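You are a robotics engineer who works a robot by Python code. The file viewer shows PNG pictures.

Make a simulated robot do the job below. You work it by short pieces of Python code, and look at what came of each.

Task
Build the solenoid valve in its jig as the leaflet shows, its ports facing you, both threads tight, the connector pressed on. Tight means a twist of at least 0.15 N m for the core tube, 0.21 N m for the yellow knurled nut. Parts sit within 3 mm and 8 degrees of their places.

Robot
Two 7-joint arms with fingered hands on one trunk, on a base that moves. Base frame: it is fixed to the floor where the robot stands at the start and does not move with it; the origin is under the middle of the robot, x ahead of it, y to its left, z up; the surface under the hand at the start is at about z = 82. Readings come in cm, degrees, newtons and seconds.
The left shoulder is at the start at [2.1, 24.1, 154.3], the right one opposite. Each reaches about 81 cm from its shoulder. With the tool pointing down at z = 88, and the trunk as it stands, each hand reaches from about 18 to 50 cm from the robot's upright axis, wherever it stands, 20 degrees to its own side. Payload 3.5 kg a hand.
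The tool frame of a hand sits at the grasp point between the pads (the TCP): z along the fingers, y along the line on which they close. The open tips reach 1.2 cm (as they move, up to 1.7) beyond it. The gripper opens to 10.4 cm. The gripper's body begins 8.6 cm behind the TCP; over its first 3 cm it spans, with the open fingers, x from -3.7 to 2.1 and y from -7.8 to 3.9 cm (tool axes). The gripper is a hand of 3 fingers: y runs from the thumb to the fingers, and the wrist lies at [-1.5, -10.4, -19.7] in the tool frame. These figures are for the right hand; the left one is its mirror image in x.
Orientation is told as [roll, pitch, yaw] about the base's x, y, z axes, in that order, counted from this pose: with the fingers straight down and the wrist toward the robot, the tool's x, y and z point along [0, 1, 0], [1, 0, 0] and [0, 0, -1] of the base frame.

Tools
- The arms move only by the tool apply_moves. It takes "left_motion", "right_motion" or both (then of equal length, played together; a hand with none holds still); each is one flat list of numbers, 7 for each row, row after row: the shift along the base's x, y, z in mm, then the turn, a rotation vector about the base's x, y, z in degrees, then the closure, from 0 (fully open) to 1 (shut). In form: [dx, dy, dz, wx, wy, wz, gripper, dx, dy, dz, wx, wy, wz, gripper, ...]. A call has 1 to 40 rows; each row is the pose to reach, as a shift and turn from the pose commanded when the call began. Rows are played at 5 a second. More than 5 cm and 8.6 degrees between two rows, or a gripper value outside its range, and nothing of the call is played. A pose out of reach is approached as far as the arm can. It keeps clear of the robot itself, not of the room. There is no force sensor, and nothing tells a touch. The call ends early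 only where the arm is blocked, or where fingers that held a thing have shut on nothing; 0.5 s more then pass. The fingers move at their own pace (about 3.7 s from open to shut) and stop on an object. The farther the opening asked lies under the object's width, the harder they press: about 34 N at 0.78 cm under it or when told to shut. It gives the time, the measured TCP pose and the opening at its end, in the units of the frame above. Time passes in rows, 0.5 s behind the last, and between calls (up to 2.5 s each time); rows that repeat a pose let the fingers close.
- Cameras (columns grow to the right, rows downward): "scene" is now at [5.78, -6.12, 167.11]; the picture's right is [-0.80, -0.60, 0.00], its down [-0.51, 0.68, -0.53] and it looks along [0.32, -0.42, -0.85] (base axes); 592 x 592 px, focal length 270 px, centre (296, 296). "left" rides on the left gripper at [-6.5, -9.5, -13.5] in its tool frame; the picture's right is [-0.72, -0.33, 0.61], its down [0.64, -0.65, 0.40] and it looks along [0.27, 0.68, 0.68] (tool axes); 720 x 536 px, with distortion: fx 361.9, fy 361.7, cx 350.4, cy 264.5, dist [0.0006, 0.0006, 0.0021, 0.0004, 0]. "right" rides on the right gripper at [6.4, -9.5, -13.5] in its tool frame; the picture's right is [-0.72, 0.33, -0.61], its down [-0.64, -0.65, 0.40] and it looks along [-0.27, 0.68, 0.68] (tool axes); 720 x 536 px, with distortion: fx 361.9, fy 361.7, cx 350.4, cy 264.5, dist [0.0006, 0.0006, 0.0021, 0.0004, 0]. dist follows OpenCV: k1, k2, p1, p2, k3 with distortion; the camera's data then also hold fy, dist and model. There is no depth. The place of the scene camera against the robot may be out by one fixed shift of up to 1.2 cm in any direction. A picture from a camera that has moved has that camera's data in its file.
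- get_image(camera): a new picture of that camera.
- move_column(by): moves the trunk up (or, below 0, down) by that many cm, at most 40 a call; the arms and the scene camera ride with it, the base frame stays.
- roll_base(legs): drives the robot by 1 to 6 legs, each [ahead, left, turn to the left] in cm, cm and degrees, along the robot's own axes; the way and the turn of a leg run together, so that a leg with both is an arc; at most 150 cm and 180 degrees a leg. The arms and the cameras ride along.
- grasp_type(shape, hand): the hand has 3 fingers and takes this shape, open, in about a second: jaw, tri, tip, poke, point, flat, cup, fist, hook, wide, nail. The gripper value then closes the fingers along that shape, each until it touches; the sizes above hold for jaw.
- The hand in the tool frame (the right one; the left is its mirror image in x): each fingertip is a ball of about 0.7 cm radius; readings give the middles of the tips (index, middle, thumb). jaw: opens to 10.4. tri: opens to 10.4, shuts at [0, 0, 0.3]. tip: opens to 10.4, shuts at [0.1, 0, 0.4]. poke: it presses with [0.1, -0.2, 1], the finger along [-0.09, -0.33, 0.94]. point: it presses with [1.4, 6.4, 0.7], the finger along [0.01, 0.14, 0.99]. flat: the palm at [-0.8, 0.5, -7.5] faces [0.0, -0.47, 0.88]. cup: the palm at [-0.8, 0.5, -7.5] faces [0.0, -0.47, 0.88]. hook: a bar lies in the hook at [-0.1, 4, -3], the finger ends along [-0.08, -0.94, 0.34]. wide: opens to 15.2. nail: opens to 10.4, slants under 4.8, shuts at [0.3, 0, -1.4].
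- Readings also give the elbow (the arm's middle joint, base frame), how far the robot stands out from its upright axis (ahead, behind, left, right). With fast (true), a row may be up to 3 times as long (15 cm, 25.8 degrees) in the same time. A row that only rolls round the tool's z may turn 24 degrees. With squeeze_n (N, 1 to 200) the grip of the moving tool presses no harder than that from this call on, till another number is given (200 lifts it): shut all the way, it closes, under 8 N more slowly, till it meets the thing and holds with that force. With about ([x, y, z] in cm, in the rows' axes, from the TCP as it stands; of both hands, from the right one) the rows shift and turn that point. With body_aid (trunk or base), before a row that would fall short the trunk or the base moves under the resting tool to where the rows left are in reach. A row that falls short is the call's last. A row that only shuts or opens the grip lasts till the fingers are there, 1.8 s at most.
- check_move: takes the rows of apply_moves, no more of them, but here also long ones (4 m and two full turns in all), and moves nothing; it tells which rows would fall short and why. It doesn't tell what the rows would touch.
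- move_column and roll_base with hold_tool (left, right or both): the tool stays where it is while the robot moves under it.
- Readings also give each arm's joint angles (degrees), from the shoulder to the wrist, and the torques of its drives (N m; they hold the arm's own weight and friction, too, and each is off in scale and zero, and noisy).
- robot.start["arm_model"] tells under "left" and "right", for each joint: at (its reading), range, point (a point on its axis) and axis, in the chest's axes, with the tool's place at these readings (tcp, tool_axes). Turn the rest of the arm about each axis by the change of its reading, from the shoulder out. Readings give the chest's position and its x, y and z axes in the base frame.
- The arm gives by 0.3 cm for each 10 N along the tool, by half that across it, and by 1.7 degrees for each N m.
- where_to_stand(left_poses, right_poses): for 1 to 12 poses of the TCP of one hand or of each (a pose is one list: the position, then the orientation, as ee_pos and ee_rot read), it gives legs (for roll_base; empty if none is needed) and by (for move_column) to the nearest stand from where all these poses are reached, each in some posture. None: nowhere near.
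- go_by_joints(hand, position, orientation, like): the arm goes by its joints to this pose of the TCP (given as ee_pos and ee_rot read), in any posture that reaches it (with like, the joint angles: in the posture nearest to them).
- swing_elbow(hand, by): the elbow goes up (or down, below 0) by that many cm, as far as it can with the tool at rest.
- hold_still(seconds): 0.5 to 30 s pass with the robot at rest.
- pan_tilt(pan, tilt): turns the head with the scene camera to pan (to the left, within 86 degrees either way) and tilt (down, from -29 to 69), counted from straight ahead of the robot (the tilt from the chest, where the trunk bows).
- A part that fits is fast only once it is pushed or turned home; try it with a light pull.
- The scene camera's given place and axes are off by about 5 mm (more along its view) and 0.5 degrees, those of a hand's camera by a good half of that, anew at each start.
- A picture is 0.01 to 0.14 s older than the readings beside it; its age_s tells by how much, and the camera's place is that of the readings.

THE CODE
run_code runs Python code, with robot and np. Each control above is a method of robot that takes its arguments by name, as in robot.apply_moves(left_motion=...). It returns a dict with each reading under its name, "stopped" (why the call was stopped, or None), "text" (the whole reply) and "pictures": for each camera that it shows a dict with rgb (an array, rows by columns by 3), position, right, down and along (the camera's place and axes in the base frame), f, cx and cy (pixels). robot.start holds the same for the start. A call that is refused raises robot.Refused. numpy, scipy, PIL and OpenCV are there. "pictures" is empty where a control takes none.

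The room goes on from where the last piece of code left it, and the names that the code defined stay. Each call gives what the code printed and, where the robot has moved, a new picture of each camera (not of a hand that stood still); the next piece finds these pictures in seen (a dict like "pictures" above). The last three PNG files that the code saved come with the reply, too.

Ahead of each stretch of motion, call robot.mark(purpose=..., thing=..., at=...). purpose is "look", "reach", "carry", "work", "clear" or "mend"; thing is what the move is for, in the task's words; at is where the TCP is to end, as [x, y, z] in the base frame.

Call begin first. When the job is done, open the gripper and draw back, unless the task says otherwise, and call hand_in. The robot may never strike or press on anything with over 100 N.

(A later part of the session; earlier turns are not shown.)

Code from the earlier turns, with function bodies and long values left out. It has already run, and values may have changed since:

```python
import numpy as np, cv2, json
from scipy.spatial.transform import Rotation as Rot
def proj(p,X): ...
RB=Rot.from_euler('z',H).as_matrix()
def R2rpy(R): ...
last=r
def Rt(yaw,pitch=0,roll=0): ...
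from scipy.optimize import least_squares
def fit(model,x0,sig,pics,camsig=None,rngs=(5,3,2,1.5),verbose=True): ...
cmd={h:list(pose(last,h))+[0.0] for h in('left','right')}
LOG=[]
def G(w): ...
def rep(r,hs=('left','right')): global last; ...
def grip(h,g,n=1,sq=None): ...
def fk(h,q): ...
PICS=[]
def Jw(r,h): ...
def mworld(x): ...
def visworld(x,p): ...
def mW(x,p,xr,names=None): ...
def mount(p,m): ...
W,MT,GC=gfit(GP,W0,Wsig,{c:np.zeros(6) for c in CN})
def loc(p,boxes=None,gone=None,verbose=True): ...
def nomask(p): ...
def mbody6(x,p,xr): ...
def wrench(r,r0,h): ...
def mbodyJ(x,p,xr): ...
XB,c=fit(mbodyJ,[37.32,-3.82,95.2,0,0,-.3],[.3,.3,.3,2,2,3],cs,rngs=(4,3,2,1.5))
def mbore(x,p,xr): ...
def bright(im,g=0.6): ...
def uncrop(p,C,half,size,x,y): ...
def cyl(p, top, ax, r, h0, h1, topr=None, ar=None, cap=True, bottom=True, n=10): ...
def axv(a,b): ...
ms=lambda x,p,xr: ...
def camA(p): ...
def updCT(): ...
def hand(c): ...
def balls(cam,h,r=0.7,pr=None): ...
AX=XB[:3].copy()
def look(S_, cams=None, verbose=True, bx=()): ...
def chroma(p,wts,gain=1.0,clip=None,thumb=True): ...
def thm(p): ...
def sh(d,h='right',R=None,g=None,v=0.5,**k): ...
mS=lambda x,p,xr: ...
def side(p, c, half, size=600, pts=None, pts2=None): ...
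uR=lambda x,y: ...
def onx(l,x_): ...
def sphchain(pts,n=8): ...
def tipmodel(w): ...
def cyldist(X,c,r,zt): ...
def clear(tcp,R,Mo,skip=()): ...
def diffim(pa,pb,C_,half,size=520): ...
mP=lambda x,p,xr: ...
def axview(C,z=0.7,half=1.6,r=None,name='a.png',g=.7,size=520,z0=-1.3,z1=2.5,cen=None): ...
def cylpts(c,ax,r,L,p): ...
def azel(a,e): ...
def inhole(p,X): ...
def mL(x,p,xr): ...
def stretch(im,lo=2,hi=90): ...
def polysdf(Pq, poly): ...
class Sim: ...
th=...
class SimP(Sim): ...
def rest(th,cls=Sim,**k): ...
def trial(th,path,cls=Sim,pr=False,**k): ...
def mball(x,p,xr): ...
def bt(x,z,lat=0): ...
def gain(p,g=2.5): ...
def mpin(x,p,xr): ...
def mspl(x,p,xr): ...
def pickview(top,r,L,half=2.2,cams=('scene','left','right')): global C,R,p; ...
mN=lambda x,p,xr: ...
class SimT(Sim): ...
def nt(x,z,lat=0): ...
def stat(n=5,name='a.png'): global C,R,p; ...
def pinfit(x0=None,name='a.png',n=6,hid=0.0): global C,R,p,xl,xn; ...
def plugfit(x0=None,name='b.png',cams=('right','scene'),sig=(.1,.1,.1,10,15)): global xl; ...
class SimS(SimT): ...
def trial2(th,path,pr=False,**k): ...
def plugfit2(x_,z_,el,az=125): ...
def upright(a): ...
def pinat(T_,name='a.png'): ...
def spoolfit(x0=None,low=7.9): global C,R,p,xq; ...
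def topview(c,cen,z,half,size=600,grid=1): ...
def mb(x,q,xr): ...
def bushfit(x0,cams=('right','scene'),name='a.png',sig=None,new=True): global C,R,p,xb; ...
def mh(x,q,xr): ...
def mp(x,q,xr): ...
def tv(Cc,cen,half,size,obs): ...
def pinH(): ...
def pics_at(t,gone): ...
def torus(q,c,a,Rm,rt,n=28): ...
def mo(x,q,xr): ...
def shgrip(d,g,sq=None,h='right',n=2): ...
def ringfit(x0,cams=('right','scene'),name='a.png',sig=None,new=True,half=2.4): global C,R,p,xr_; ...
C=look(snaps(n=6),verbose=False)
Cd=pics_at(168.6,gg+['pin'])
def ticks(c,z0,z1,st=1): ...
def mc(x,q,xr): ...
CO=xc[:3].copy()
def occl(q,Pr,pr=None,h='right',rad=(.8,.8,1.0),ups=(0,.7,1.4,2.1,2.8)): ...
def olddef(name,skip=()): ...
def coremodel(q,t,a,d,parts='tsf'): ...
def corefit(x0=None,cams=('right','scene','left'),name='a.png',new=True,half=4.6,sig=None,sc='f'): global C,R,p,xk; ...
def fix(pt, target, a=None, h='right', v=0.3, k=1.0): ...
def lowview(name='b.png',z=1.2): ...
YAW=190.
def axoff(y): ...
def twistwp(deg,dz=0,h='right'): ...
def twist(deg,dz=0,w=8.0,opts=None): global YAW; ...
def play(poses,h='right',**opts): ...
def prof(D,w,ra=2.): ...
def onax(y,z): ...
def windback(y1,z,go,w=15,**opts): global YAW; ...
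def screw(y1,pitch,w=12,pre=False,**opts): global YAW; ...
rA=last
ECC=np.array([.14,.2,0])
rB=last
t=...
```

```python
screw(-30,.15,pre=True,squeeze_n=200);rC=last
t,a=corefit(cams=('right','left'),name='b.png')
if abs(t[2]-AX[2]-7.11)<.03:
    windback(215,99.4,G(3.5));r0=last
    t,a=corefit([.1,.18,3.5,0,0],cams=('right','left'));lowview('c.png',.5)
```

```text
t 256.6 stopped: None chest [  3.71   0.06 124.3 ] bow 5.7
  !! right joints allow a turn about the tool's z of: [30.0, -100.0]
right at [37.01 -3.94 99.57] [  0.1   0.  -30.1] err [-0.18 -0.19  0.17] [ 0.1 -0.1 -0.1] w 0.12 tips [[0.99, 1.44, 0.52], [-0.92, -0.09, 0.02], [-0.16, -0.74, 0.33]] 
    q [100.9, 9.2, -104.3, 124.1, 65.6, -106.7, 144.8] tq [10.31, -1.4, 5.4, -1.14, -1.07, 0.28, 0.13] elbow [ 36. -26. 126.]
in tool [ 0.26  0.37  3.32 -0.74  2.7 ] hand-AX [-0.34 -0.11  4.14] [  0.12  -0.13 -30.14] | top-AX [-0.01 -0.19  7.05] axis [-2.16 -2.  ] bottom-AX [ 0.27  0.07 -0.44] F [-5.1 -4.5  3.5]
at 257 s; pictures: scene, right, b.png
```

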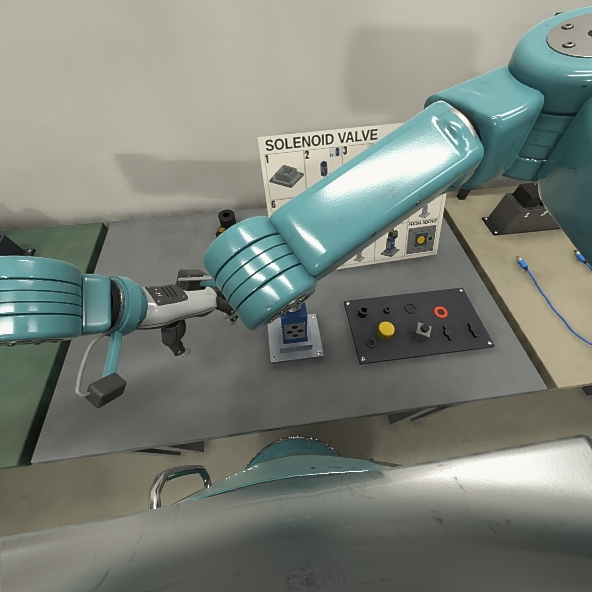

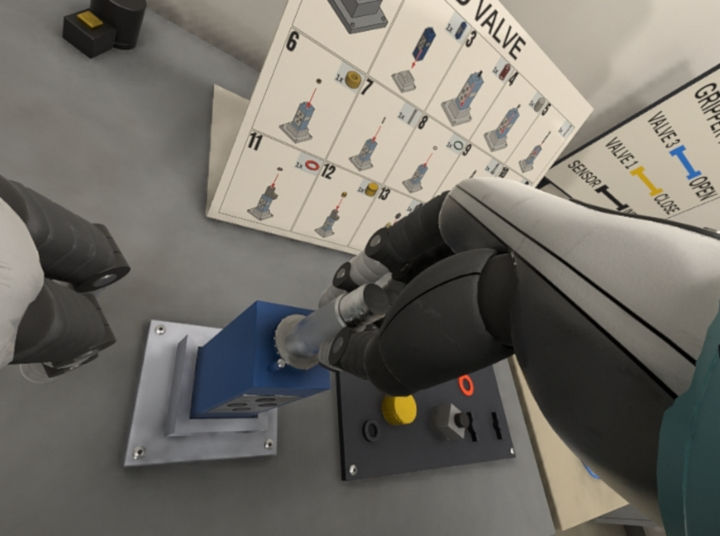

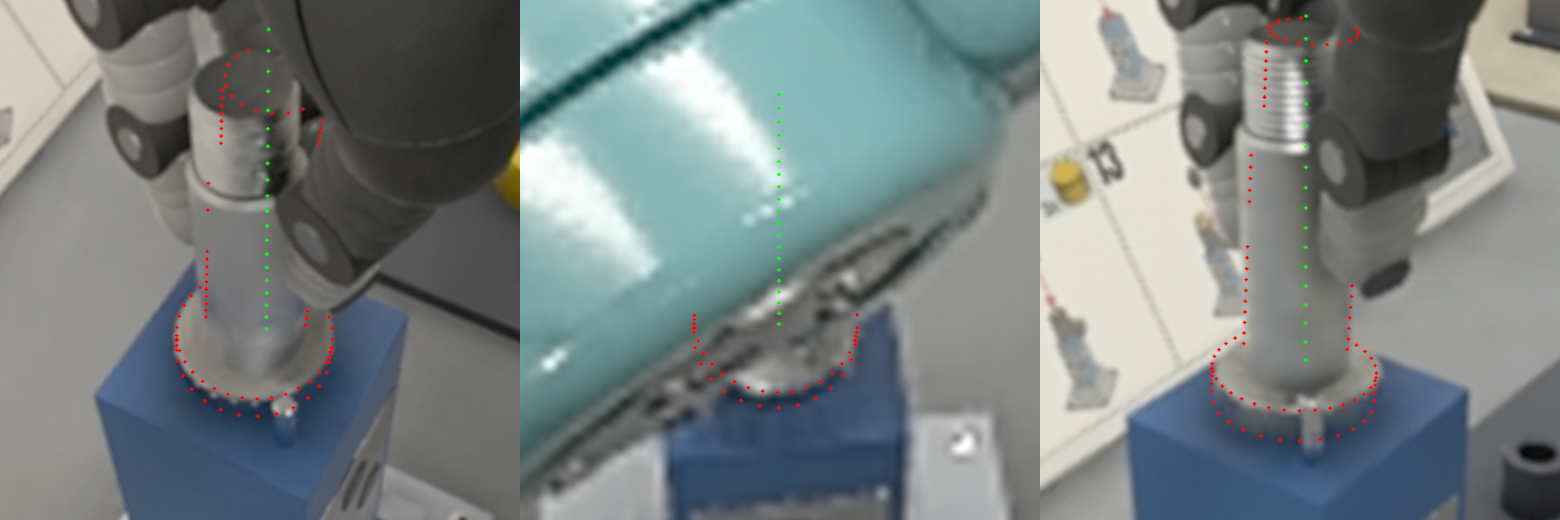

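```python
grip('right',G(3.5));r0=last
def bodycheck(cams=('left','right','scene')):
    L=[]
    for k in cams:
        q=mount(PICS[-1][k],MT[k]);q.pop('vk',None)
        _,c=fit(lambda x,pp,xr:mW(W,q,W),[],[],[q],[(.1,.08)],rngs=(5,3,2,1.5),verbose=False);L.append(c[0])
    x,_=fit(mbodyJ,XB,[.2,.2,.2,2,2,2],L,rngs=(4,3,2,1.5),verbose=False);print('body',x.round(3),'change',(x-XB).round(3));return x
t,a=corefit([.2,.2,3.4,0,0],cams=('right','left'));bodycheck(('left','right'));lowview('c.png',.5)
for r_ in (rA,rB,rC): print(wrench(r_,r0,'right'))
```

```text
t 258.1 stopped: None chest [  3.71   0.2  124.36] bow 5.7
  !! right joints allow a turn about the tool's z of: [30.0, -100.0]
right at [37.16 -3.74 99.41] [  0.2  -0.1 -30. ] err [-0.03  0.02  0.01] [ 0.1 -0.2  0. ] w 3.81 tips [[0.87, 2.53, 0.43], [-0.9, 2.61, 0.36], [-0.01, -2.52, 0.18]] 
    q [100.8, 9.1, -104.4, 123.8, 65.3, -106.5, 144.6] tq [10.78, -0.17, 5.03, 0.12, -0.4, -0.3, -0.15] elbow [ 36. -26. 126.]
in tool [ 0.01  0.23  3.53 -0.14 -0.54] hand-AX [-0.17  0.11  3.97] [  0.15  -0.1  -30.12] | top-AX [0.04 0.02 7.09] axis [-0.01  0.46] bottom-AX [ 0.04 -0.04 -0.41] F [0. 0. 0.]
body [37.31 -3.81 95.34 -0.14 -0.15  0.04] change [-0.01 -0.06 -0.03  0.09  0.08  0.37]
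[-3.5 -3.7  0.6]
[-2.  -1.8  0.2]
[-3.6 -3.4  3.3]
at 258 s; pictures: scene, right, a.png, c.png
```

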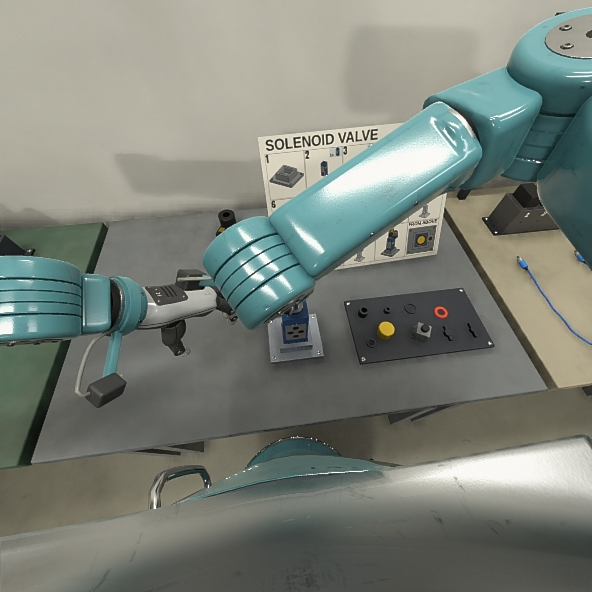

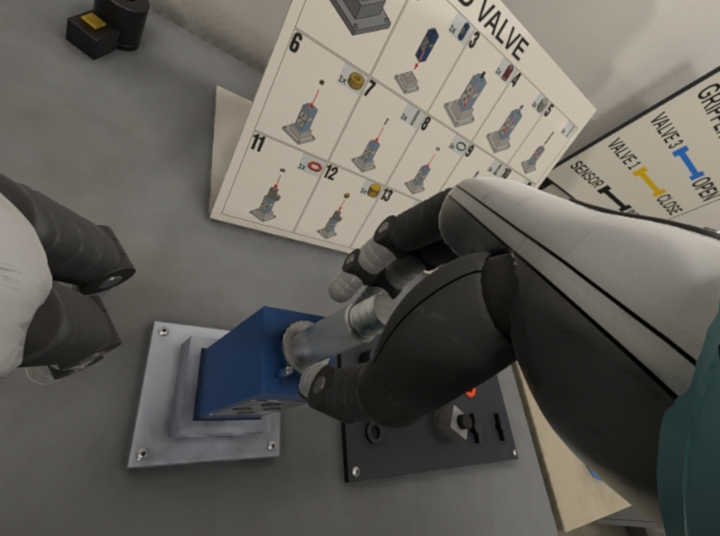

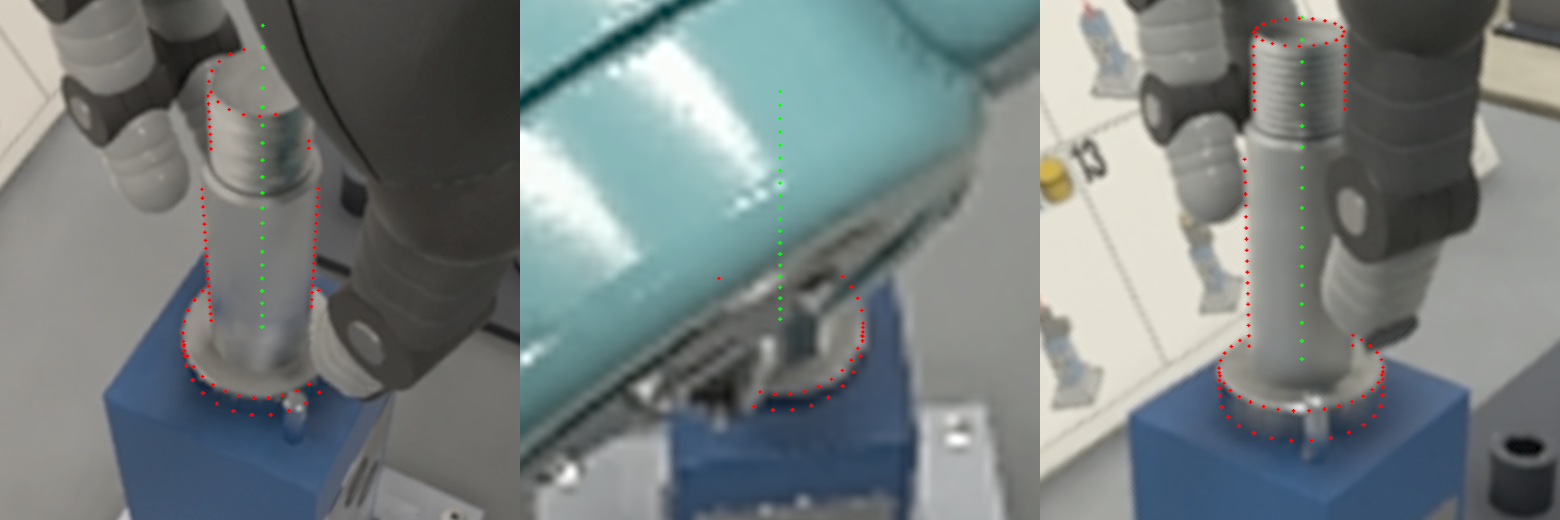

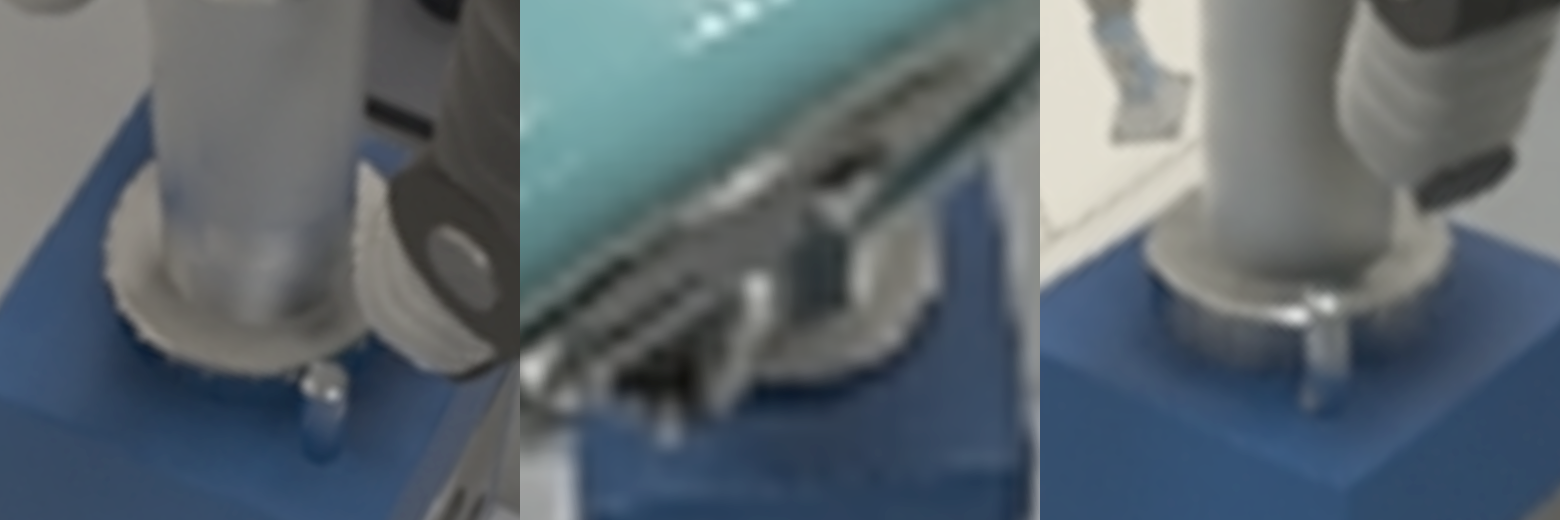

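```python
def wristM(r,r0,h='right'):
    # twist felt about the line wrist->TCP, scaled to the vertical (torque of the part on the hand, + = anticlockwise from above)
    d=np.array(r[h+'_joint torques'])-np.array(r0[h+'_joint torques']);J=Jw(r,h)
    return J
ECC=np.array([-.02,.18,0])
windback(232,99.4,G(3.5),check=True)
windback(232,99.4,G(3.5));r0=last
t,a=corefit([.0,.18,3.5,0,0],cams=('right','left'))
```

```text
21 every row is in reach
right fingertips at the last pose, as now bent (base frame): [[22.2, -40.4, 99.0], [21.3, -38.9, 99.0], [26.3, -37.2, 99.2]]
t 262.9 stopped: None chest [  3.84   0.2  124.43] bow 5.7
  !! right joints allow a turn about the tool's z of: [140.0, -30.0]
right at [37.35 -3.6  99.43] [   0.1   -0.3 -128.2] err [-0.05 -0.08  0.03] [-0.3  0.1 -0.2] w 3.81 tips [[0.87, 2.53, 0.43], [-0.86, 2.54, 0.44], [-0.01, -2.52, 0.18]] 
    q [99.0, 0.0, -104.0, 82.5, 113.9, -108.9, -148.9] tq [12.19, -0.59, 5.01, -0.42, 0.25, -0.48, -0.05] elbow [ 36. -21. 125.]
in tool [0.06 0.3  3.56 0.04 0.03] hand-AX [0.15 0.26 3.94] [   0.18   -0.2  -128.28] | top-AX [0.01 0.01 7.1 ] axis [-0.06  0.25] bottom-AX [ 0.02 -0.03 -0.4 ] F [0. 0. 0.]
at 263 s; pictures: scene, right, a.png
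```

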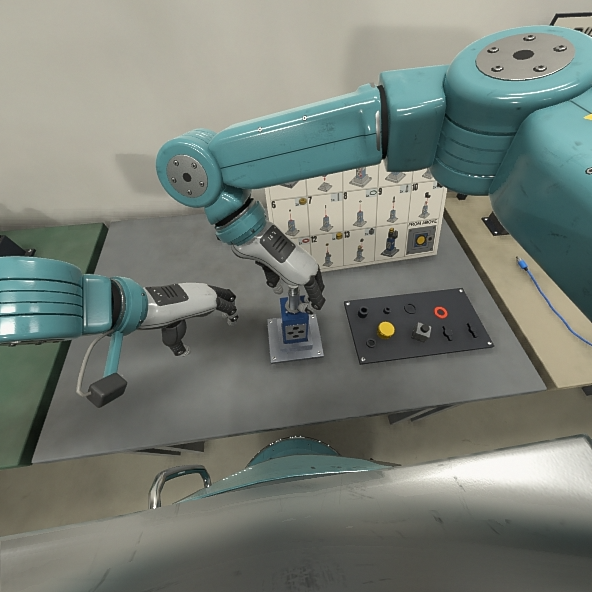

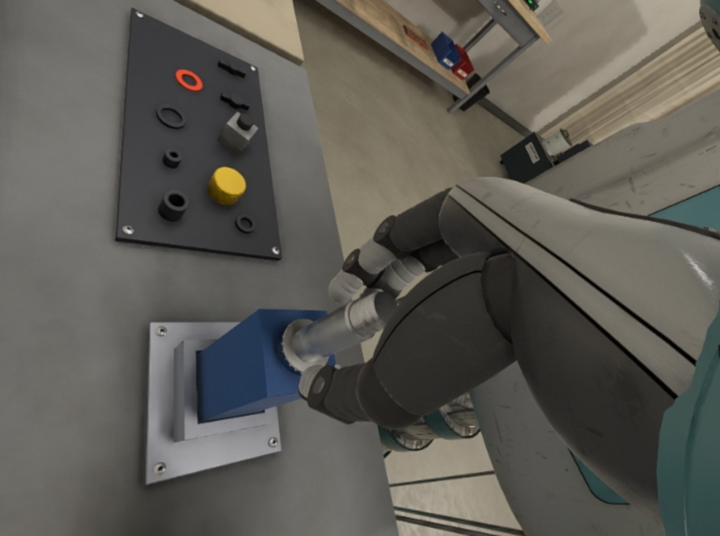

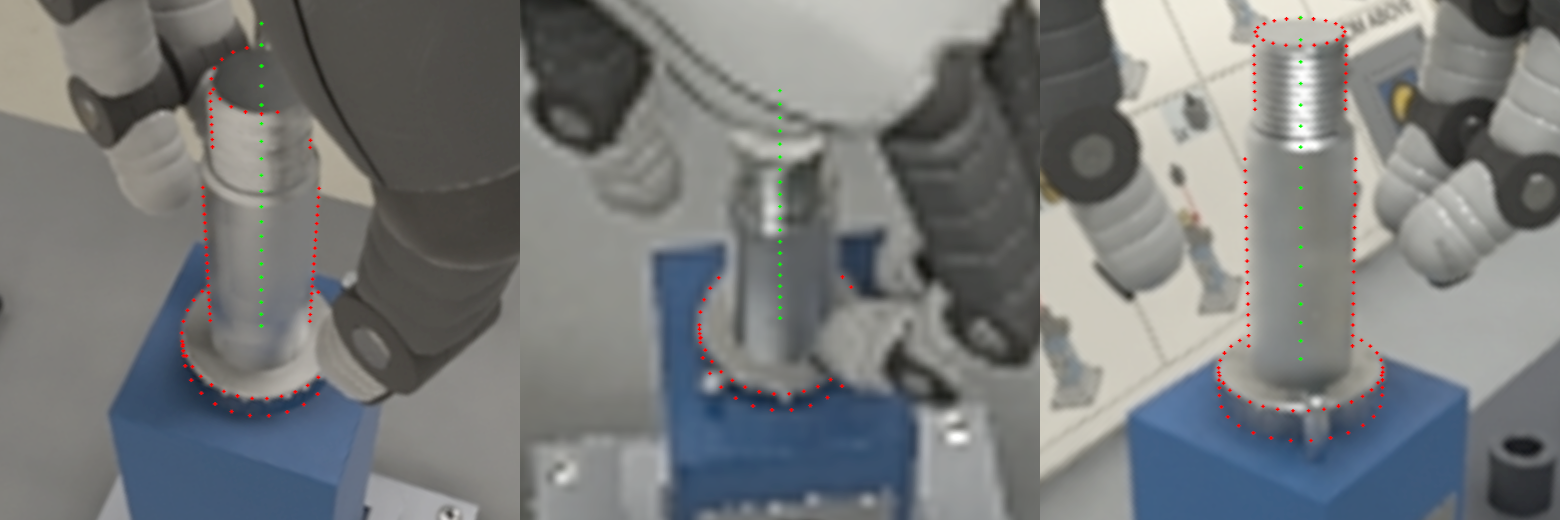

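```python
def regress(r,h='right'):
    q=np.array(r[h+'_joint angles']);p_,R_,pts,ax=fk(h,q);up=np.array(r['chest axes'])[:,2]
    Y=np.zeros((7,4*7))
    for k in range(7):
        if k<6: e1=ax[k];e2=ax[k+1]-e1*(e1@ax[k+1]);e2/=np.linalg.norm(e2);E=np.stack([e1,e2,np.cross(e1,e2)])
        else: E=R_.T
        for j in range(k+1):
            Y[j,4*k]=ax[j]@np.cross((pts[k]-pts[j])/100,up)*9.81
            Y[j,4*k+1:4*k+4]=np.cross(E,up)@ax[j]*.981
    return Y
for i,(r_,c_) in enumerate(LOG): print(i,r_['time'],c_['right'][0].round(1),int(R2rpy(c_['right'][1])[2]),r_['right_gripper_width'],r_['right_joint torques'][3:],end=' | ' if i%2==0 else '\n')
```

```text
0 6.9 [ 38. -38. 104.] 29 10.37 [2.85, 0.29, 0.49, -0.14] | 1 9.6 [ 38. -38. 104.] 29 10.37 [3.0, 0.23, 0.57, -0.13]
2 13.3 [ 38. -38. 104.] 29 10.37 [1.65, 0.22, 0.57, -0.05] | 3 15.6 [ 38. -38.  94.] 29 10.37 [1.77, 0.12, 0.77, -0.1]
4 17.6 [ 38. -38.  94.] 29 10.37 [2.04, 0.21, 0.67, -0.13] | 5 19.0 [ 38. -38.  94.] 29 10.37 [2.0, 0.16, 0.67, -0.1]
6 20.8 [ 38. -38.  94.] 29 10.37 [2.26, 0.16, 0.64, -0.12] | 7 22.4 [ 38. -38.  94.] 29 10.37 [2.26, 0.16, 0.61, -0.11]
8 26.6 [ 38. -38.  94.] 29 10.37 [2.09, 0.17, 0.66, -0.11] | 9 29.0 [ 38. -38.  94.] 29 10.37 [2.26, 0.17, 0.65, -0.13]
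10 30.5 [ 38. -38.  94.] 29 10.37 [1.97, 0.15, 0.69, -0.12] | 11 32.4 [ 38. -38.  94.] 29 10.37 [1.92, 0.16, 0.69, -0.12]
12 37.7 [ 38. -38.  94.] 29 10.37 [2.09, 0.19, 0.67, -0.16] | 13 39.6 [ 38. -38.  94.] 29 10.37 [2.01, 0.12, 0.73, -0.14]
14 41.3 [ 38. -38.  94.] 29 10.37 [2.38, 0.18, 0.63, -0.09] | 15 42.8 [ 38. -38.  94.] 29 10.37 [2.13, 0.18, 0.71, -0.08]
16 45.8 [ 38. -38.  94.] 29 10.37 [2.22, 0.11, 0.64, -0.07] | 17 46.7 [ 38. -38.  94.] 29 9.78 [2.09, 0.17, 0.62, -0.11]
18 50.6 [ 40.9 -42.6  88. ] 45 2.43 [2.42, 0.34, 0.47, -0.04] | 19 51.9 [ 40.9 -42.6  84. ] 45 2.19 [2.68, 0.32, 0.48, -0.1]
20 53.5 [ 40.9 -42.6  84. ] 45 0.89 [2.49, 0.38, 0.37, -0.1] | 21 57.4 [37.3 -3.8 97.5] 45 0.86 [2.73, -0.22, 0.73, -0.09]
22 58.6 [37.5 -3.9 96.6] 45 0.87 [2.01, -0.23, 0.43, -0.2] | 23 59.3 [37.5 -3.9 96.5] 45 1.04 [2.07, -0.01, 0.19, -0.21]
24 60.9 [37.5 -3.9 96.5] 45 2.48 [2.29, -0.05, 0.28, -0.19] | 25 65.0 [ 39.8 -22.9  86.3] -33 1.57 [3.3, -0.58, 0.24, -0.07]
26 66.5 [ 39.8 -22.9  83.7] -33 1.71 [2.13, -0.15, 0.09, -0.15] | 27 67.4 [ 39.9 -23.   83.7] -35 1.62 [2.71, 0.4, 0.2, -0.17]
28 68.2 [ 39.9 -23.   83.7] -35 1.49 [2.68, 0.19, -0.04, -0.21] | 29 69.7 [ 39.9 -23.   86.9] -35 1.37 [3.67, -0.47, 0.1, -0.16]
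30 73.8 [37.4 -3.8 97.3] 45 1.37 [2.41, -0.36, 0.72, -0.06] | 31 74.5 [37.6 -3.8 96.9] 45 1.37 [2.18, -0.33, 0.67, -0.11]
32 74.8 [37.5 -3.8 96.9] 45 1.37 [2.61, -0.25, 0.57, -0.07] | 33 76.4 [37.5 -3.8 96.9] 45 2.57 [2.27, -0.25, 0.59, -0.11]
34 79.4 [33.2 -5.7 96.9] 31 7.22 [2.4, -0.33, 0.46, -0.11] | 35 80.9 [33.4 -5.7 96.4] 33 7.22 [2.51, -0.37, 0.62, -0.14]
36 82.1 [33.4 -5.7 96.2] 33 7.24 [2.28, -0.02, 0.54, -0.14] | 37 84.1 [33.6 -6.1 96.2] 33 7.21 [2.02, -0.21, 0.07, -0.12]
38 85.9 [33.8 -6.4 96.1] 33 7.59 [1.54, 0.02, -0.41, -0.23] | 39 87.6 [33.4 -5.8 97.3] 33 7.53 [2.48, -0.4, 0.44, -0.13]
40 91.2 [ 40.7 -25.2  85.4] 29 2.49 [2.5, -0.18, 0.68, -0.06] | 41 91.9 [ 40.8 -25.2  85.4] 29 2.5 [2.52, -0.07, 0.7, -0.18]
42 94.1 [ 40.8 -25.2  85.4] 29 0.41 [2.46, -0.08, 0.54, -0.12] | 43 95.6 [ 40.8 -25.2  87.6] 29 0.41 [2.65, -0.04, 0.59, -0.1]
44 99.0 [37.3 -3.6 98.3] 40 0.34 [2.3, -0.38, 0.64, -0.14] | 45 100.9 [37.9 -4.4 97.6] 39 0.37 [2.51, -0.37, 0.64, -0.09]
46 102.4 [37.9 -4.4 97.2] 39 0.36 [1.75, -0.22, 0.34, -0.16] | 47 104.3 [37.7 -4.1 97.1] 39 0.38 [1.93, 0.09, 0.12, -0.1]
48 105.9 [37.5 -3.7 97.9] 39 0.3 [2.39, -0.28, 0.53, -0.09] | 49 109.2 [37.5 -3.6 97.1] 39 0.3 [2.76, -0.17, 0.61, -0.04]
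50 110.9 [37.5 -3.7 97.4] 39 0.3 [2.41, -0.2, 0.62, -0.07] | 51 113.2 [37.4 -3.3 97.8] 39 0.3 [2.29, -0.3, 0.69, -0.16]
52 115.3 [37.4 -3.5 97.1] 39 0.24 [2.44, -0.21, 0.71, -0.1] | 53 117.0 [37.8 -4.  99.6] 39 0.24 [2.46, -0.18, 0.56, -0.08]
54 120.3 [ 40.9 -25.3  86.7] 29 0.4 [2.58, -0.03, 0.84, -0.04] | 55 122.0 [ 40.9 -25.3  85.5] 29 0.4 [2.24, -0.1, 0.86, -0.1]
56 123.8 [ 40.9 -25.3  85.5] 29 2.69 [2.48, -0.03, 0.76, -0.13] | 57 126.2 [ 40.8 -19.6  90.3] 35 2.69 [2.58, -0.16, 0.77, -0.16]
58 126.6 [ 40.9 -19.5  90.3] 35 2.69 [2.31, -0.17, 0.54, -0.16] | 59 128.6 [ 40.9 -19.5  90.3] 35 0.81 [2.64, -0.15, 0.64, -0.11]
60 132.7 [ 37.5  -3.8 103.6] 45 0.82 [1.84, -0.36, 0.64, -0.1] | 61 134.7 [ 37.6  -3.8 100.9] 45 0.82 [1.69, -0.35, 0.69, -0.15]
62 136.9 [37.7 -3.7 97. ] 45 0.82 [2.74, -0.29, 0.63, -0.07] | 63 138.6 [37.7 -3.7 97. ] 45 2.82 [2.44, -0.28, 0.58, -0.12]
64 139.9 [37.7 -4.7 99.2] 45 2.82 [1.91, -0.2, 0.53, -0.11] | 65 140.8 [37.7 -4.7 99.2] 45 9.7 [2.09, -0.28, 0.59, -0.1]
66 144.9 [ 37. -41.  86.] 45 2.96 [0.63, 0.21, 0.32, -0.13] | 67 147.2 [ 37.3 -40.9  82.6] 88 3.01 [0.78, 0.43, 0.01, -0.07]
68 148.3 [ 37.3 -40.8  82. ] 88 3.06 [0.42, 0.22, 0.05, -0.17] | 69 148.8 [ 37.3 -40.8  81.8] 88 3.07 [0.24, -0.11, 0.4, -0.25]
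70 150.7 [ 37.3 -40.8  81.8] 88 1.42 [0.32, -0.28, -0.18, -0.16] | 71 152.0 [ 37.3 -40.8  83.6] 88 1.36 [0.71, 0.53, -0.18, -0.09]
72 156.1 [37.8 -4.2 95.6] 45 1.35 [2.4, -0.33, 0.57, -0.11] | 73 157.3 [37.8 -4.2 94.9] 45 1.35 [2.48, -0.35, 0.67, -0.12]
74 157.9 [37.9 -4.1 94.8] 45 1.36 [2.09, -0.29, 0.54, -0.14] | 75 158.6 [37.8 -4.  94.8] 45 1.39 [2.18, -0.26, 0.57, -0.09]
76 160.6 [37.8 -4.  94.8] 45 2.94 [2.38, -0.33, 0.62, -0.12] | 77 163.3 [ 40.8 -25.2  93. ] 29 5.97 [1.8, -0.04, 0.54, -0.16]
78 164.2 [ 40.8 -25.2  93. ] 29 9.9 [1.93, -0.12, 0.6, -0.12] | 79 168.6 [ 40.8 -25.2  85.6] 29 2.54 [2.57, -0.14, 0.56, -0.1]
80 170.3 [ 40.8 -25.2  85.6] 29 0.02 [2.14, -0.02, 0.11, -0.15] | 81 172.0 [ 41.  -25.2  87.6] 29 0.02 [2.6, -0.07, 0.54, -0.14]
82 175.1 [37.6 -3.6 98.4] 45 0.02 [1.91, -0.34, 0.66, -0.13] | 83 176.2 [37.8 -3.5 97.9] 45 0.02 [1.88, -0.31, 0.68, -0.15]
84 177.6 [37.7 -3.5 97.4] 45 0.02 [2.14, -0.32, 0.64, -0.08] | 85 178.9 [37.8 -3.5 96.9] 45 0.02 [2.14, -0.32, 0.7, -0.13]
86 180.6 [37.8 -3.5 96.9] 45 3.74 [2.44, -0.27, 0.6, -0.13] | 87 184.5 [ 33.7 -36.4  84.2] 50 3.71 [1.22, 0.11, 0.39, -0.04]
88 186.5 [ 33.7 -36.4  84. ] 50 2.07 [1.32, 0.14, 0.35, -0.12] | 89 190.7 [37.5 -3.7 98.3] 45 1.86 [2.2, -0.38, 0.67, -0.11]
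90 192.0 [37.5 -3.7 96.7] 45 1.94 [1.56, -0.27, 0.4, -0.17] | 91 194.1 [37.5 -3.8 96.7] 45 3.72 [1.71, -0.13, 0.25, -0.12]
92 197.5 [ 40.8 -30.8  92.8] 70 9.77 [1.05, 0.31, 0.32, -0.11] | 93 198.4 [ 40.8 -30.8  92.8] 70 9.59 [1.33, 0.4, 0.42, -0.11]
94 202.0 [ 40.8 -30.8  87.2] 70 3.81 [1.82, 0.37, 0.43, -0.07] | 95 203.8 [ 40.8 -30.8  87.2] 70 0.85 [1.89, 0.48, 0.46, -0.06]
96 208.7 [ 37.6  -3.6 102.5] -169 0.77 [0.29, 0.55, -0.31, -0.04] | 97 209.9 [ 37.6  -3.5 102. ] -169 0.68 [0.23, 0.66, -0.25, -0.13]
98 210.7 [ 37.5  -3.4 102. ] -169 0.61 [0.32, 0.56, -0.24, -0.05] | 99 213.0 [ 37.6  -3.4 100.4] -169 0.59 [0.01, 0.49, -0.38, -0.1]
100 214.5 [37.5 -3.4 99.8] -169 0.59 [0.43, -0.01, 0.21, -0.07] | 101 217.5 [37.6 -3.9 99.8] 95 0.68 [1.19, 0.33, 0.05, 0.01]
102 221.3 [37.2 -3.8 99.8] -24 0.72 [-0.04, -0.08, -0.06, -0.15] | 103 226.6 [37.4 -3.5 99.7] -155 3.39 [-0.33, 0.33, -0.39, -0.06]
104 232.6 [37.2 -3.7 99.6] -28 0.85 [-1.02, -1.28, 0.11, 0.17] | 105 238.2 [37.4 -3.5 99.6] -149 3.36 [-0.52, 0.34, -0.3, -0.08]
106 244.5 [37.2 -3.8 99.5] -29 0.85 [-0.7, -0.85, -0.15, 0.05] | 107 250.1 [37.4 -3.4 99.5] -145 3.55 [-0.3, 0.22, -0.39, -0.07]
108 256.6 [37.2 -3.8 99.4] -29 0.12 [-1.14, -1.07, 0.28, 0.13] | 109 258.1 [37.2 -3.8 99.4] -29 3.81 [0.12, -0.4, -0.3, -0.15]
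110 262.9 [37.4 -3.5 99.4] -127 3.81 [-0.42, 0.25, -0.48, -0.05] |
at 263 s; pictures: none, as the robot has not moved
```

```python
free=list(range(0,22))+[25,29,30,31,32,33,34,35,39,40,41,43,44,45,48,50,51,53,54,56,57,58,60,61,62,63,64,65,66,67,71,72,73,77,78,79,81,82,83,84,85,86,87,88,89,92,93,94,103,105,107,109,110]
def gfit():
    global th,sc_,b_,sres
    Ys=np.array([regress(LOG[i][0]) for i in free]);Ts=np.array([LOG[i][0]['right_joint torques'] for i in free]);s=np.array([.4,.4,.3,.2,.05,.06,.03])
    f=lambda z:np.r_[(((Ys@z[:28])*(1+z[28:35])+z[35:]-Ts)/s).ravel(),z[:28]/3,z[28:35]/.04,z[35:]/(6*s)]
    z=least_squares(f,np.zeros(42)).x;th,sc_,b_=z[:28],1+z[28:35],z[35:];sres=((Ys@th)*sc_+b_-Ts).std(0);print('res',sres.round(3),'scale',sc_.round(3),'bias',b_)
gfit()
def W6(rs):
    rs=rs if isinstance(rs,list) else [rs]
    d=np.mean([(np.array(r['right_joint torques'])-b_)/sc_-regress(r)@th for r in rs],0);J=Jw(rs[-1],'right');s=sres*1.1
    A=np.r_[J.T/s[:,None],np.diag(1/np.array([15,15,15,.1,.1,1]))];x=np.linalg.lstsq(A,np.r_[-d/s,np.zeros(6)],rcond=None)[0]
    return 'F %s M %s sdMz %.2f'%(x[:3].round(1),x[3:].round(2),np.sqrt(np.linalg.inv(A.T@A)[5,5]))
for i in (69,96,99,100,101,102,103,104,106,108,109,110): print(i,W6(LOG[i][0]))
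screw(67,.15,pre=True,squeeze_n=22);print(W6(last))
t,a=corefit(cams=('right','left','scene'),sc='tsf');bodycheck();lowview('c.png',.5)
```

```text
res [0.27 0.35 0.15 0.15 0.05 0.06 0.03] scale [0.98 1.03 0.99 0.98 0.99 1.01 1.  ] bias [-0.05 -0.57  0.07  0.05 -0.03  0.06 -0.16]
69 F [-1.3 -0.   6.8] M [-0.05  0.02 -0.02] sdMz 0.06
96 F [ 0.3  0.1 -1.6] M [0.01 0.04 0.04] sdMz 0.06
99 F [-0.3 -0.1 -0.9] M [ 0.06 -0.03 -0.06] sdMz 0.06
100 F [ 0.2 -0.5  4.4] M [0.04 0.11 0.06] sdMz 0.06
101 F [2.6 1.6 1.9] M [0.01 0.09 0.12] sdMz 0.08
102 F [-0.1 -0.1  3.8] M [ 0.05 -0.04  0.03] sdMz 0.07
103 F [-0.2  0.  -1.1] M [0.01 0.04 0.02] sdMz 0.05
104 F [-2.8 -4.2  0.3] M [0.06 0.01 0.16] sdMz 0.06
106 F [-1.4 -2.5 -0. ] M [0.08 0.02 0.12] sdMz 0.06
108 F [-3.3 -4.   3.1] M [ 0.08 -0.03  0.17] sdMz 0.06
109 F [-0.1  0.1  0.1] M [-0.02 -0.01 -0.06] sdMz 0.06
110 F [ 0.3  0.  -0.1] M [0.03 0.   0.06] sdMz 0.05
t 268.4 stopped: None chest [  3.81   0.2  124.18] bow 5.8
  !! right joints allow a turn about the tool's z of: [130.0, 0.0]
right at [37.54 -3.98 99.27] [ 0.2 -0.1 67. ] err [ 0.22 -0.11 -0.06] [0.2 0.1 0. ] w 1.1 tips [[0.94, 1.23, 0.48], [-0.74, 1.13, 0.41], [0.01, -1.18, 0.2]] 
    q [116.1, 35.0, -123.5, 127.8, 65.1, -30.4, 39.7] tq [9.56, -2.16, 5.62, 0.82, 0.17, 1.36, 0.1] elbow [ 31. -39. 132.]
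F [ 2.  -3.8  1.2] M [-0.02  0.01  0.08] sdMz 0.07
in tool [ 0.12  0.22  3.6   0.31 -0.63] hand-AX [ 0.03 -0.23  3.85] [ 0.1  -0.02 66.75] | top-AX [-0.02  0.05  7.05] axis [-0.37  0.47] bottom-AX [ 0.03 -0.01 -0.45] F [ -0.2 -12.4   6.6]
body [37.32 -3.79 95.33 -0.32 -0.03 -0.06] change [ 0.   -0.03 -0.04 -0.1   0.21  0.27]
at 268 s; pictures: scene, right, a.png, c.png
```

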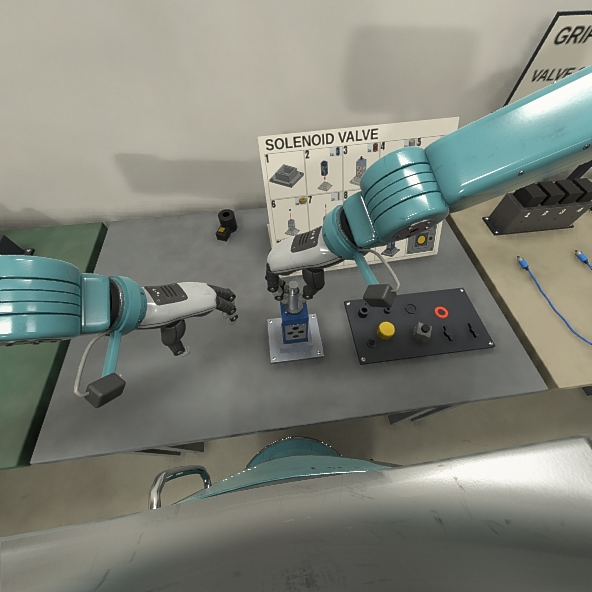

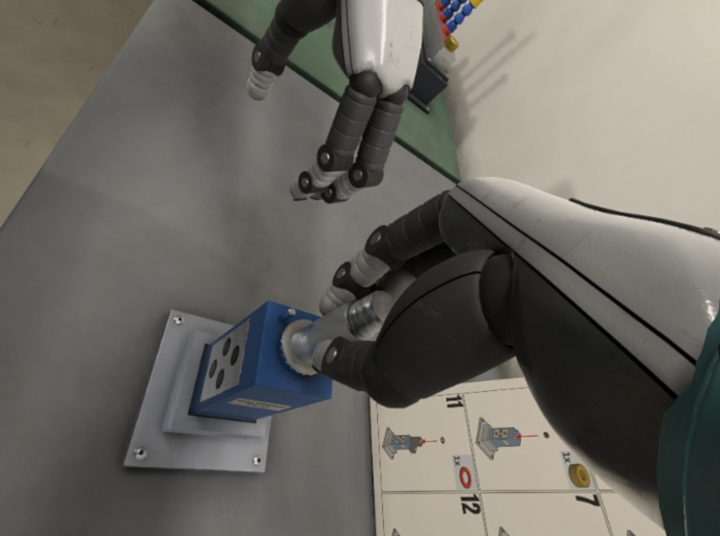

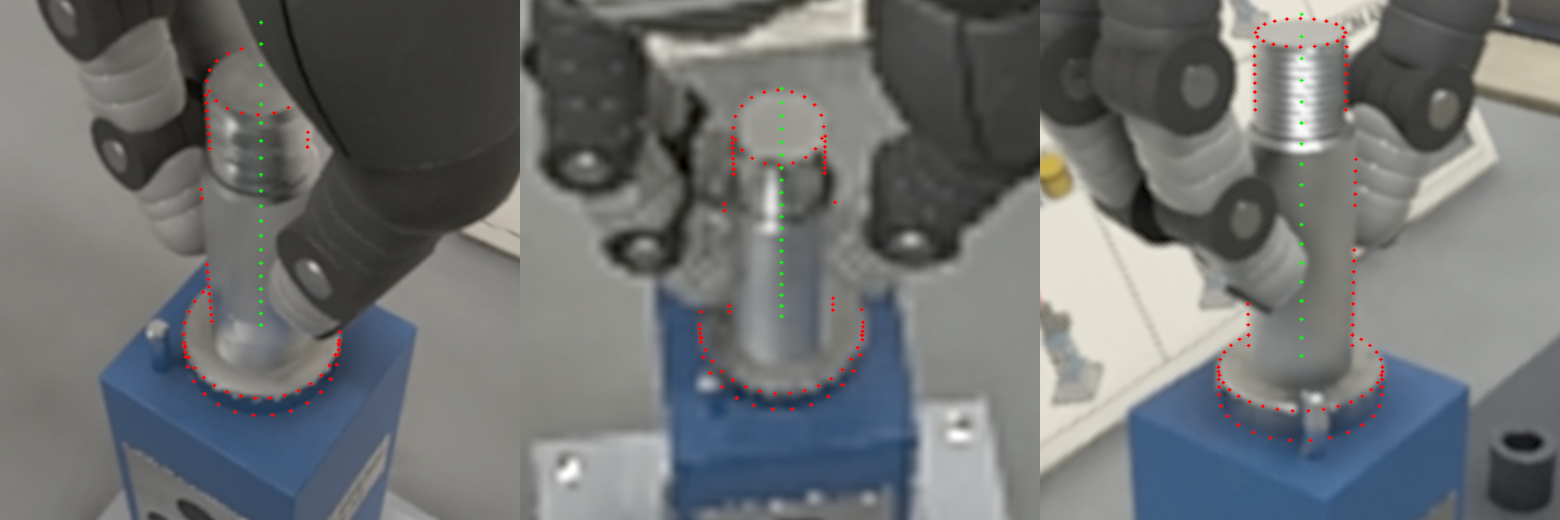

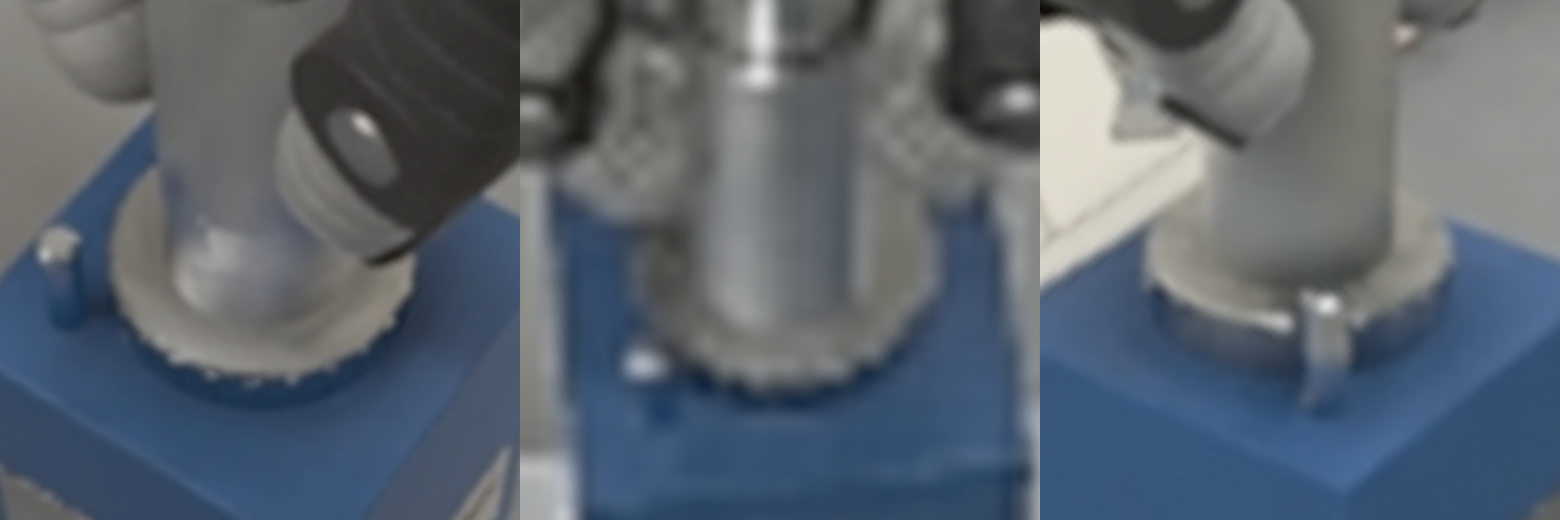

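```python
def knurl(c,cen,r,N=None,span=(-75,60),dz=(-.05,0,.04),ret=False):
    e=c['position']-cen;a0=np.degrees(np.arctan2(e[1],e[0]));an=a0+np.arange(*span,.5);g=c['rgb'].astype(np.float32).mean(2)
    pr=0
    for z in dz:
        X=cen+np.stack([r*np.cos(np.radians(an)),r*np.sin(np.radians(an)),0*an+z],1);uv=proj(c,X).astype(np.float32)
        pr=pr+cv2.remap(g,uv[None,:,0],uv[None,:,1],cv2.INTER_CUBIC)[0]/len(dz)
    from scipy.ndimage import gaussian_filter1d as gf
    hp=(pr-gf(pr,14))*np.hanning(len(pr))**.5
    A=lambda n:(hp*np.exp(1j*n*np.radians(an))).mean()
    if N is None: print([(n,round(float(abs(A(n))),1)) for n in range(16,50,2)]);return
    return round(float(np.degrees(np.angle(A(N)))/N),1),round(float(abs(A(N))),1)
knurl(C['right'],t-6.38*a,1.53);knurl(Cd['right'],CO-[0,0,6.38],1.53)
def kn(): print('knurl',[(k,knurl(C[k],t-6.38*a,1.53,24)) for k in C],'yaw',YAW)
kn()
screw(30,.15,w=6);print(W6(last))
t,a=corefit(cams=('right','left','scene'),sc='f');bodycheck();lowview('c.png',.5);kn()
```

```text
[(16, 0.8), (18, 0.5), (20, 0.7), (22, 1.8), (24, 3.8), (26, 3.4), (28, 1.1), (30, 0.5), (32, 0.8), (34, 1.1), (36, 0.8), (38, 0.2), (40, 0.2), (42, 0.4), (44, 0.2), (46, 0.4), (48, 1.1)]
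[(16, 0.9), (18, 0.5), (20, 1.0), (22, 1.4), (24, 3.1), (26, 2.2), (28, 1.5), (30, 0.8), (32, 0.7), (34, 0.7), (36, 0.4), (38, 0.5), (40, 0.2), (42, 0.2), (44, 0.4), (46, 0.5), (48, 1.0)]
knurl [('scene', (1.0, 2.1)), ('left', (0.2, 2.9)), ('right', (0.7, 3.8))] yaw 67
t 270.7 stopped: None chest [  3.68   0.19 124.15] bow 5.8
  !! right joints allow a turn about the tool's z of: [90.0, -40.0]
right at [37.34 -3.92 99.36] [ 0.1  0.1 29.9] err [ 0.07 -0.12  0.04] [ 0.   0.1 -0.1] w 1.06 tips [[0.94, 1.23, 0.48], [-0.74, 1.13, 0.41], [0.04, -1.32, 0.17]] 
    q [106.5, 30.8, -112.0, 136.1, 45.4, -66.5, 89.4] tq [9.8, -1.4, 6.13, 0.46, -0.71, 0.69, 0.07] elbow [ 33. -37. 128.]
F [ 0.5 -3.  -0.6] M [0.   0.05 0.09] sdMz 0.07
in tool [ 0.18  0.24  3.56  0.13 -1.19] hand-AX [-0.09 -0.23  3.87] [ 0.45  0.1  29.93] | top-AX [0.01 0.09 7.04] axis [-0.17  0.76] bottom-AX [ 0.03 -0.01 -0.46] F [-0.9 -6.7 -0.5]
body [37.29 -3.72 95.34 -0.43  0.06 -0.15] change [-0.02  0.04 -0.03 -0.2   0.3   0.18]
knurl [('scene', (-7.2, 1.3)), ('left', (6.3, 1.0)), ('right', (6.4, 2.8))] yaw 30
at 271 s; pictures: scene, right, a.png, c.png
```

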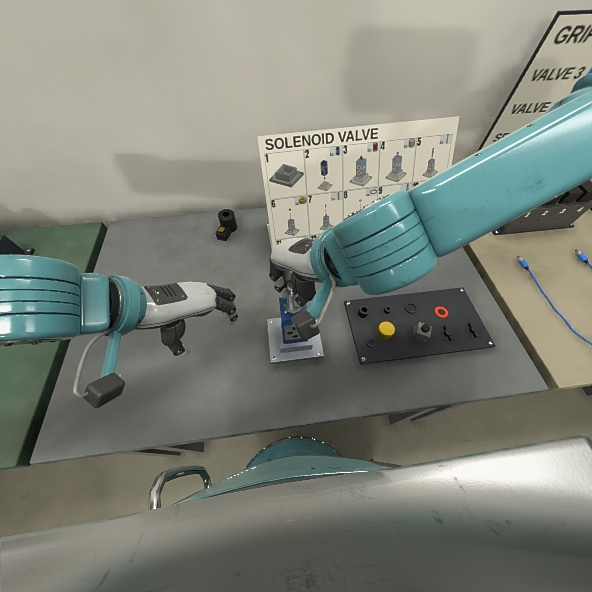

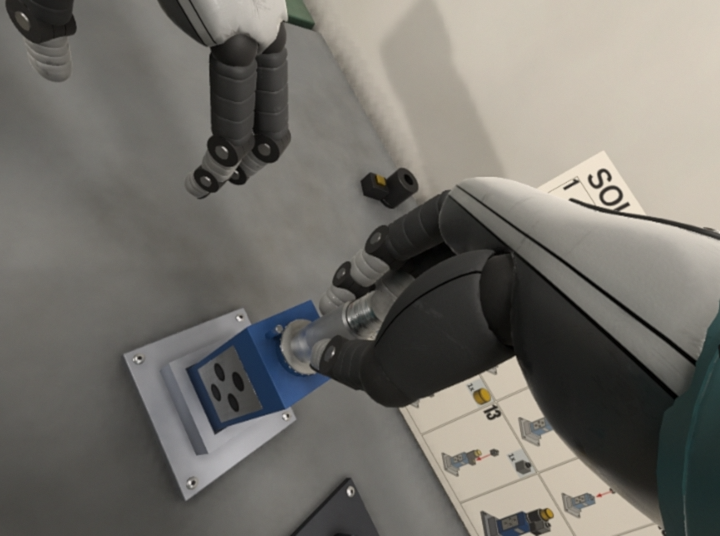

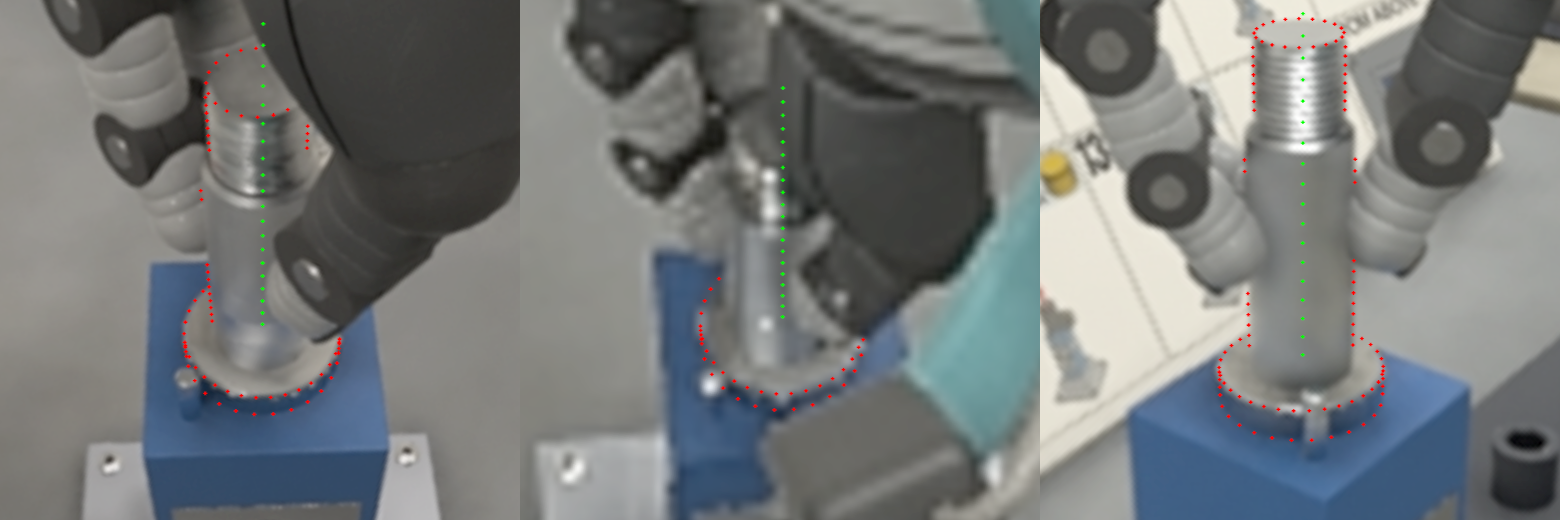

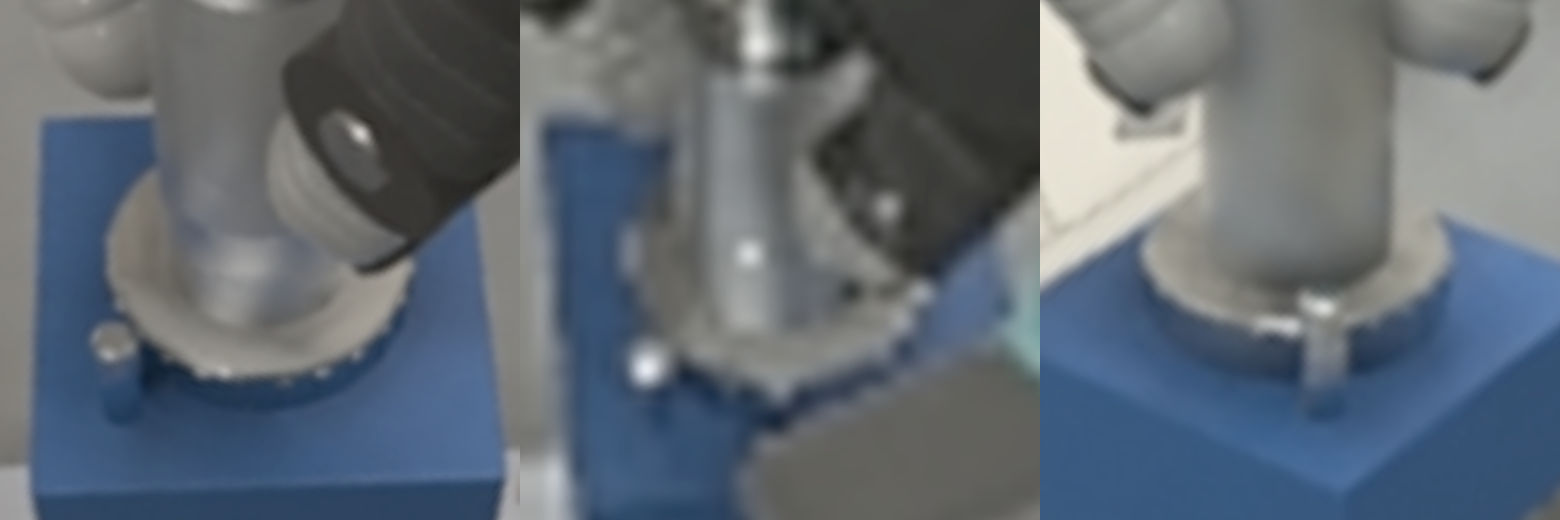

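```python
screw(-22,.1,w=6);print(W6(last))
t,a=corefit(cams=('right','left'),sc='f');bodycheck(('left','right'));lowview('c.png',.5);kn()
```

```text
t 273.4 stopped: None chest [  3.73   0.16 124.2 ] bow 5.7
  !! right joints allow a turn about the tool's z of: [40.0, -90.0]
right at [37.14 -3.82 99.23] [  0.3   0.1 -21.3] err [-0.13 -0.18 -0.07] [ 0.3 -0.   0.7] w 1.1 tips [[0.87, 1.16, 0.34], [-1.12, 1.11, 0.4], [-0.45, -1.24, 0.27]] 
    q [102.2, 11.3, -106.1, 127.0, 61.2, -101.9, 138.1] tq [11.21, -0.71, 6.4, -0.23, -0.99, -0.31, 0.16] elbow [ 36. -27. 127.]
F [-0.3 -2.  -3.1] M [0.   0.07 0.2 ] sdMz 0.06
in tool [ 0.03  0.27  3.6   0.29 -3.15] hand-AX [-0.14  0.16  3.81] [  0.24   0.07 -21.45] | top-AX [0.21 0.25 7.01] axis [1.4  2.57] bottom-AX [ 0.03 -0.09 -0.48] F [-2.3 -3.5 -3.4]
body [37.22 -3.75 95.44  0.29  0.29  2.23] change [-0.1   0.01  0.07  0.51  0.52  2.56]
knurl [('scene', (-7.3, 0.2)), ('left', (-5.0, 0.4)), ('right', (-1.7, 0.3))] yaw -22
at 273 s; pictures: scene, right, a.png, c.png
```

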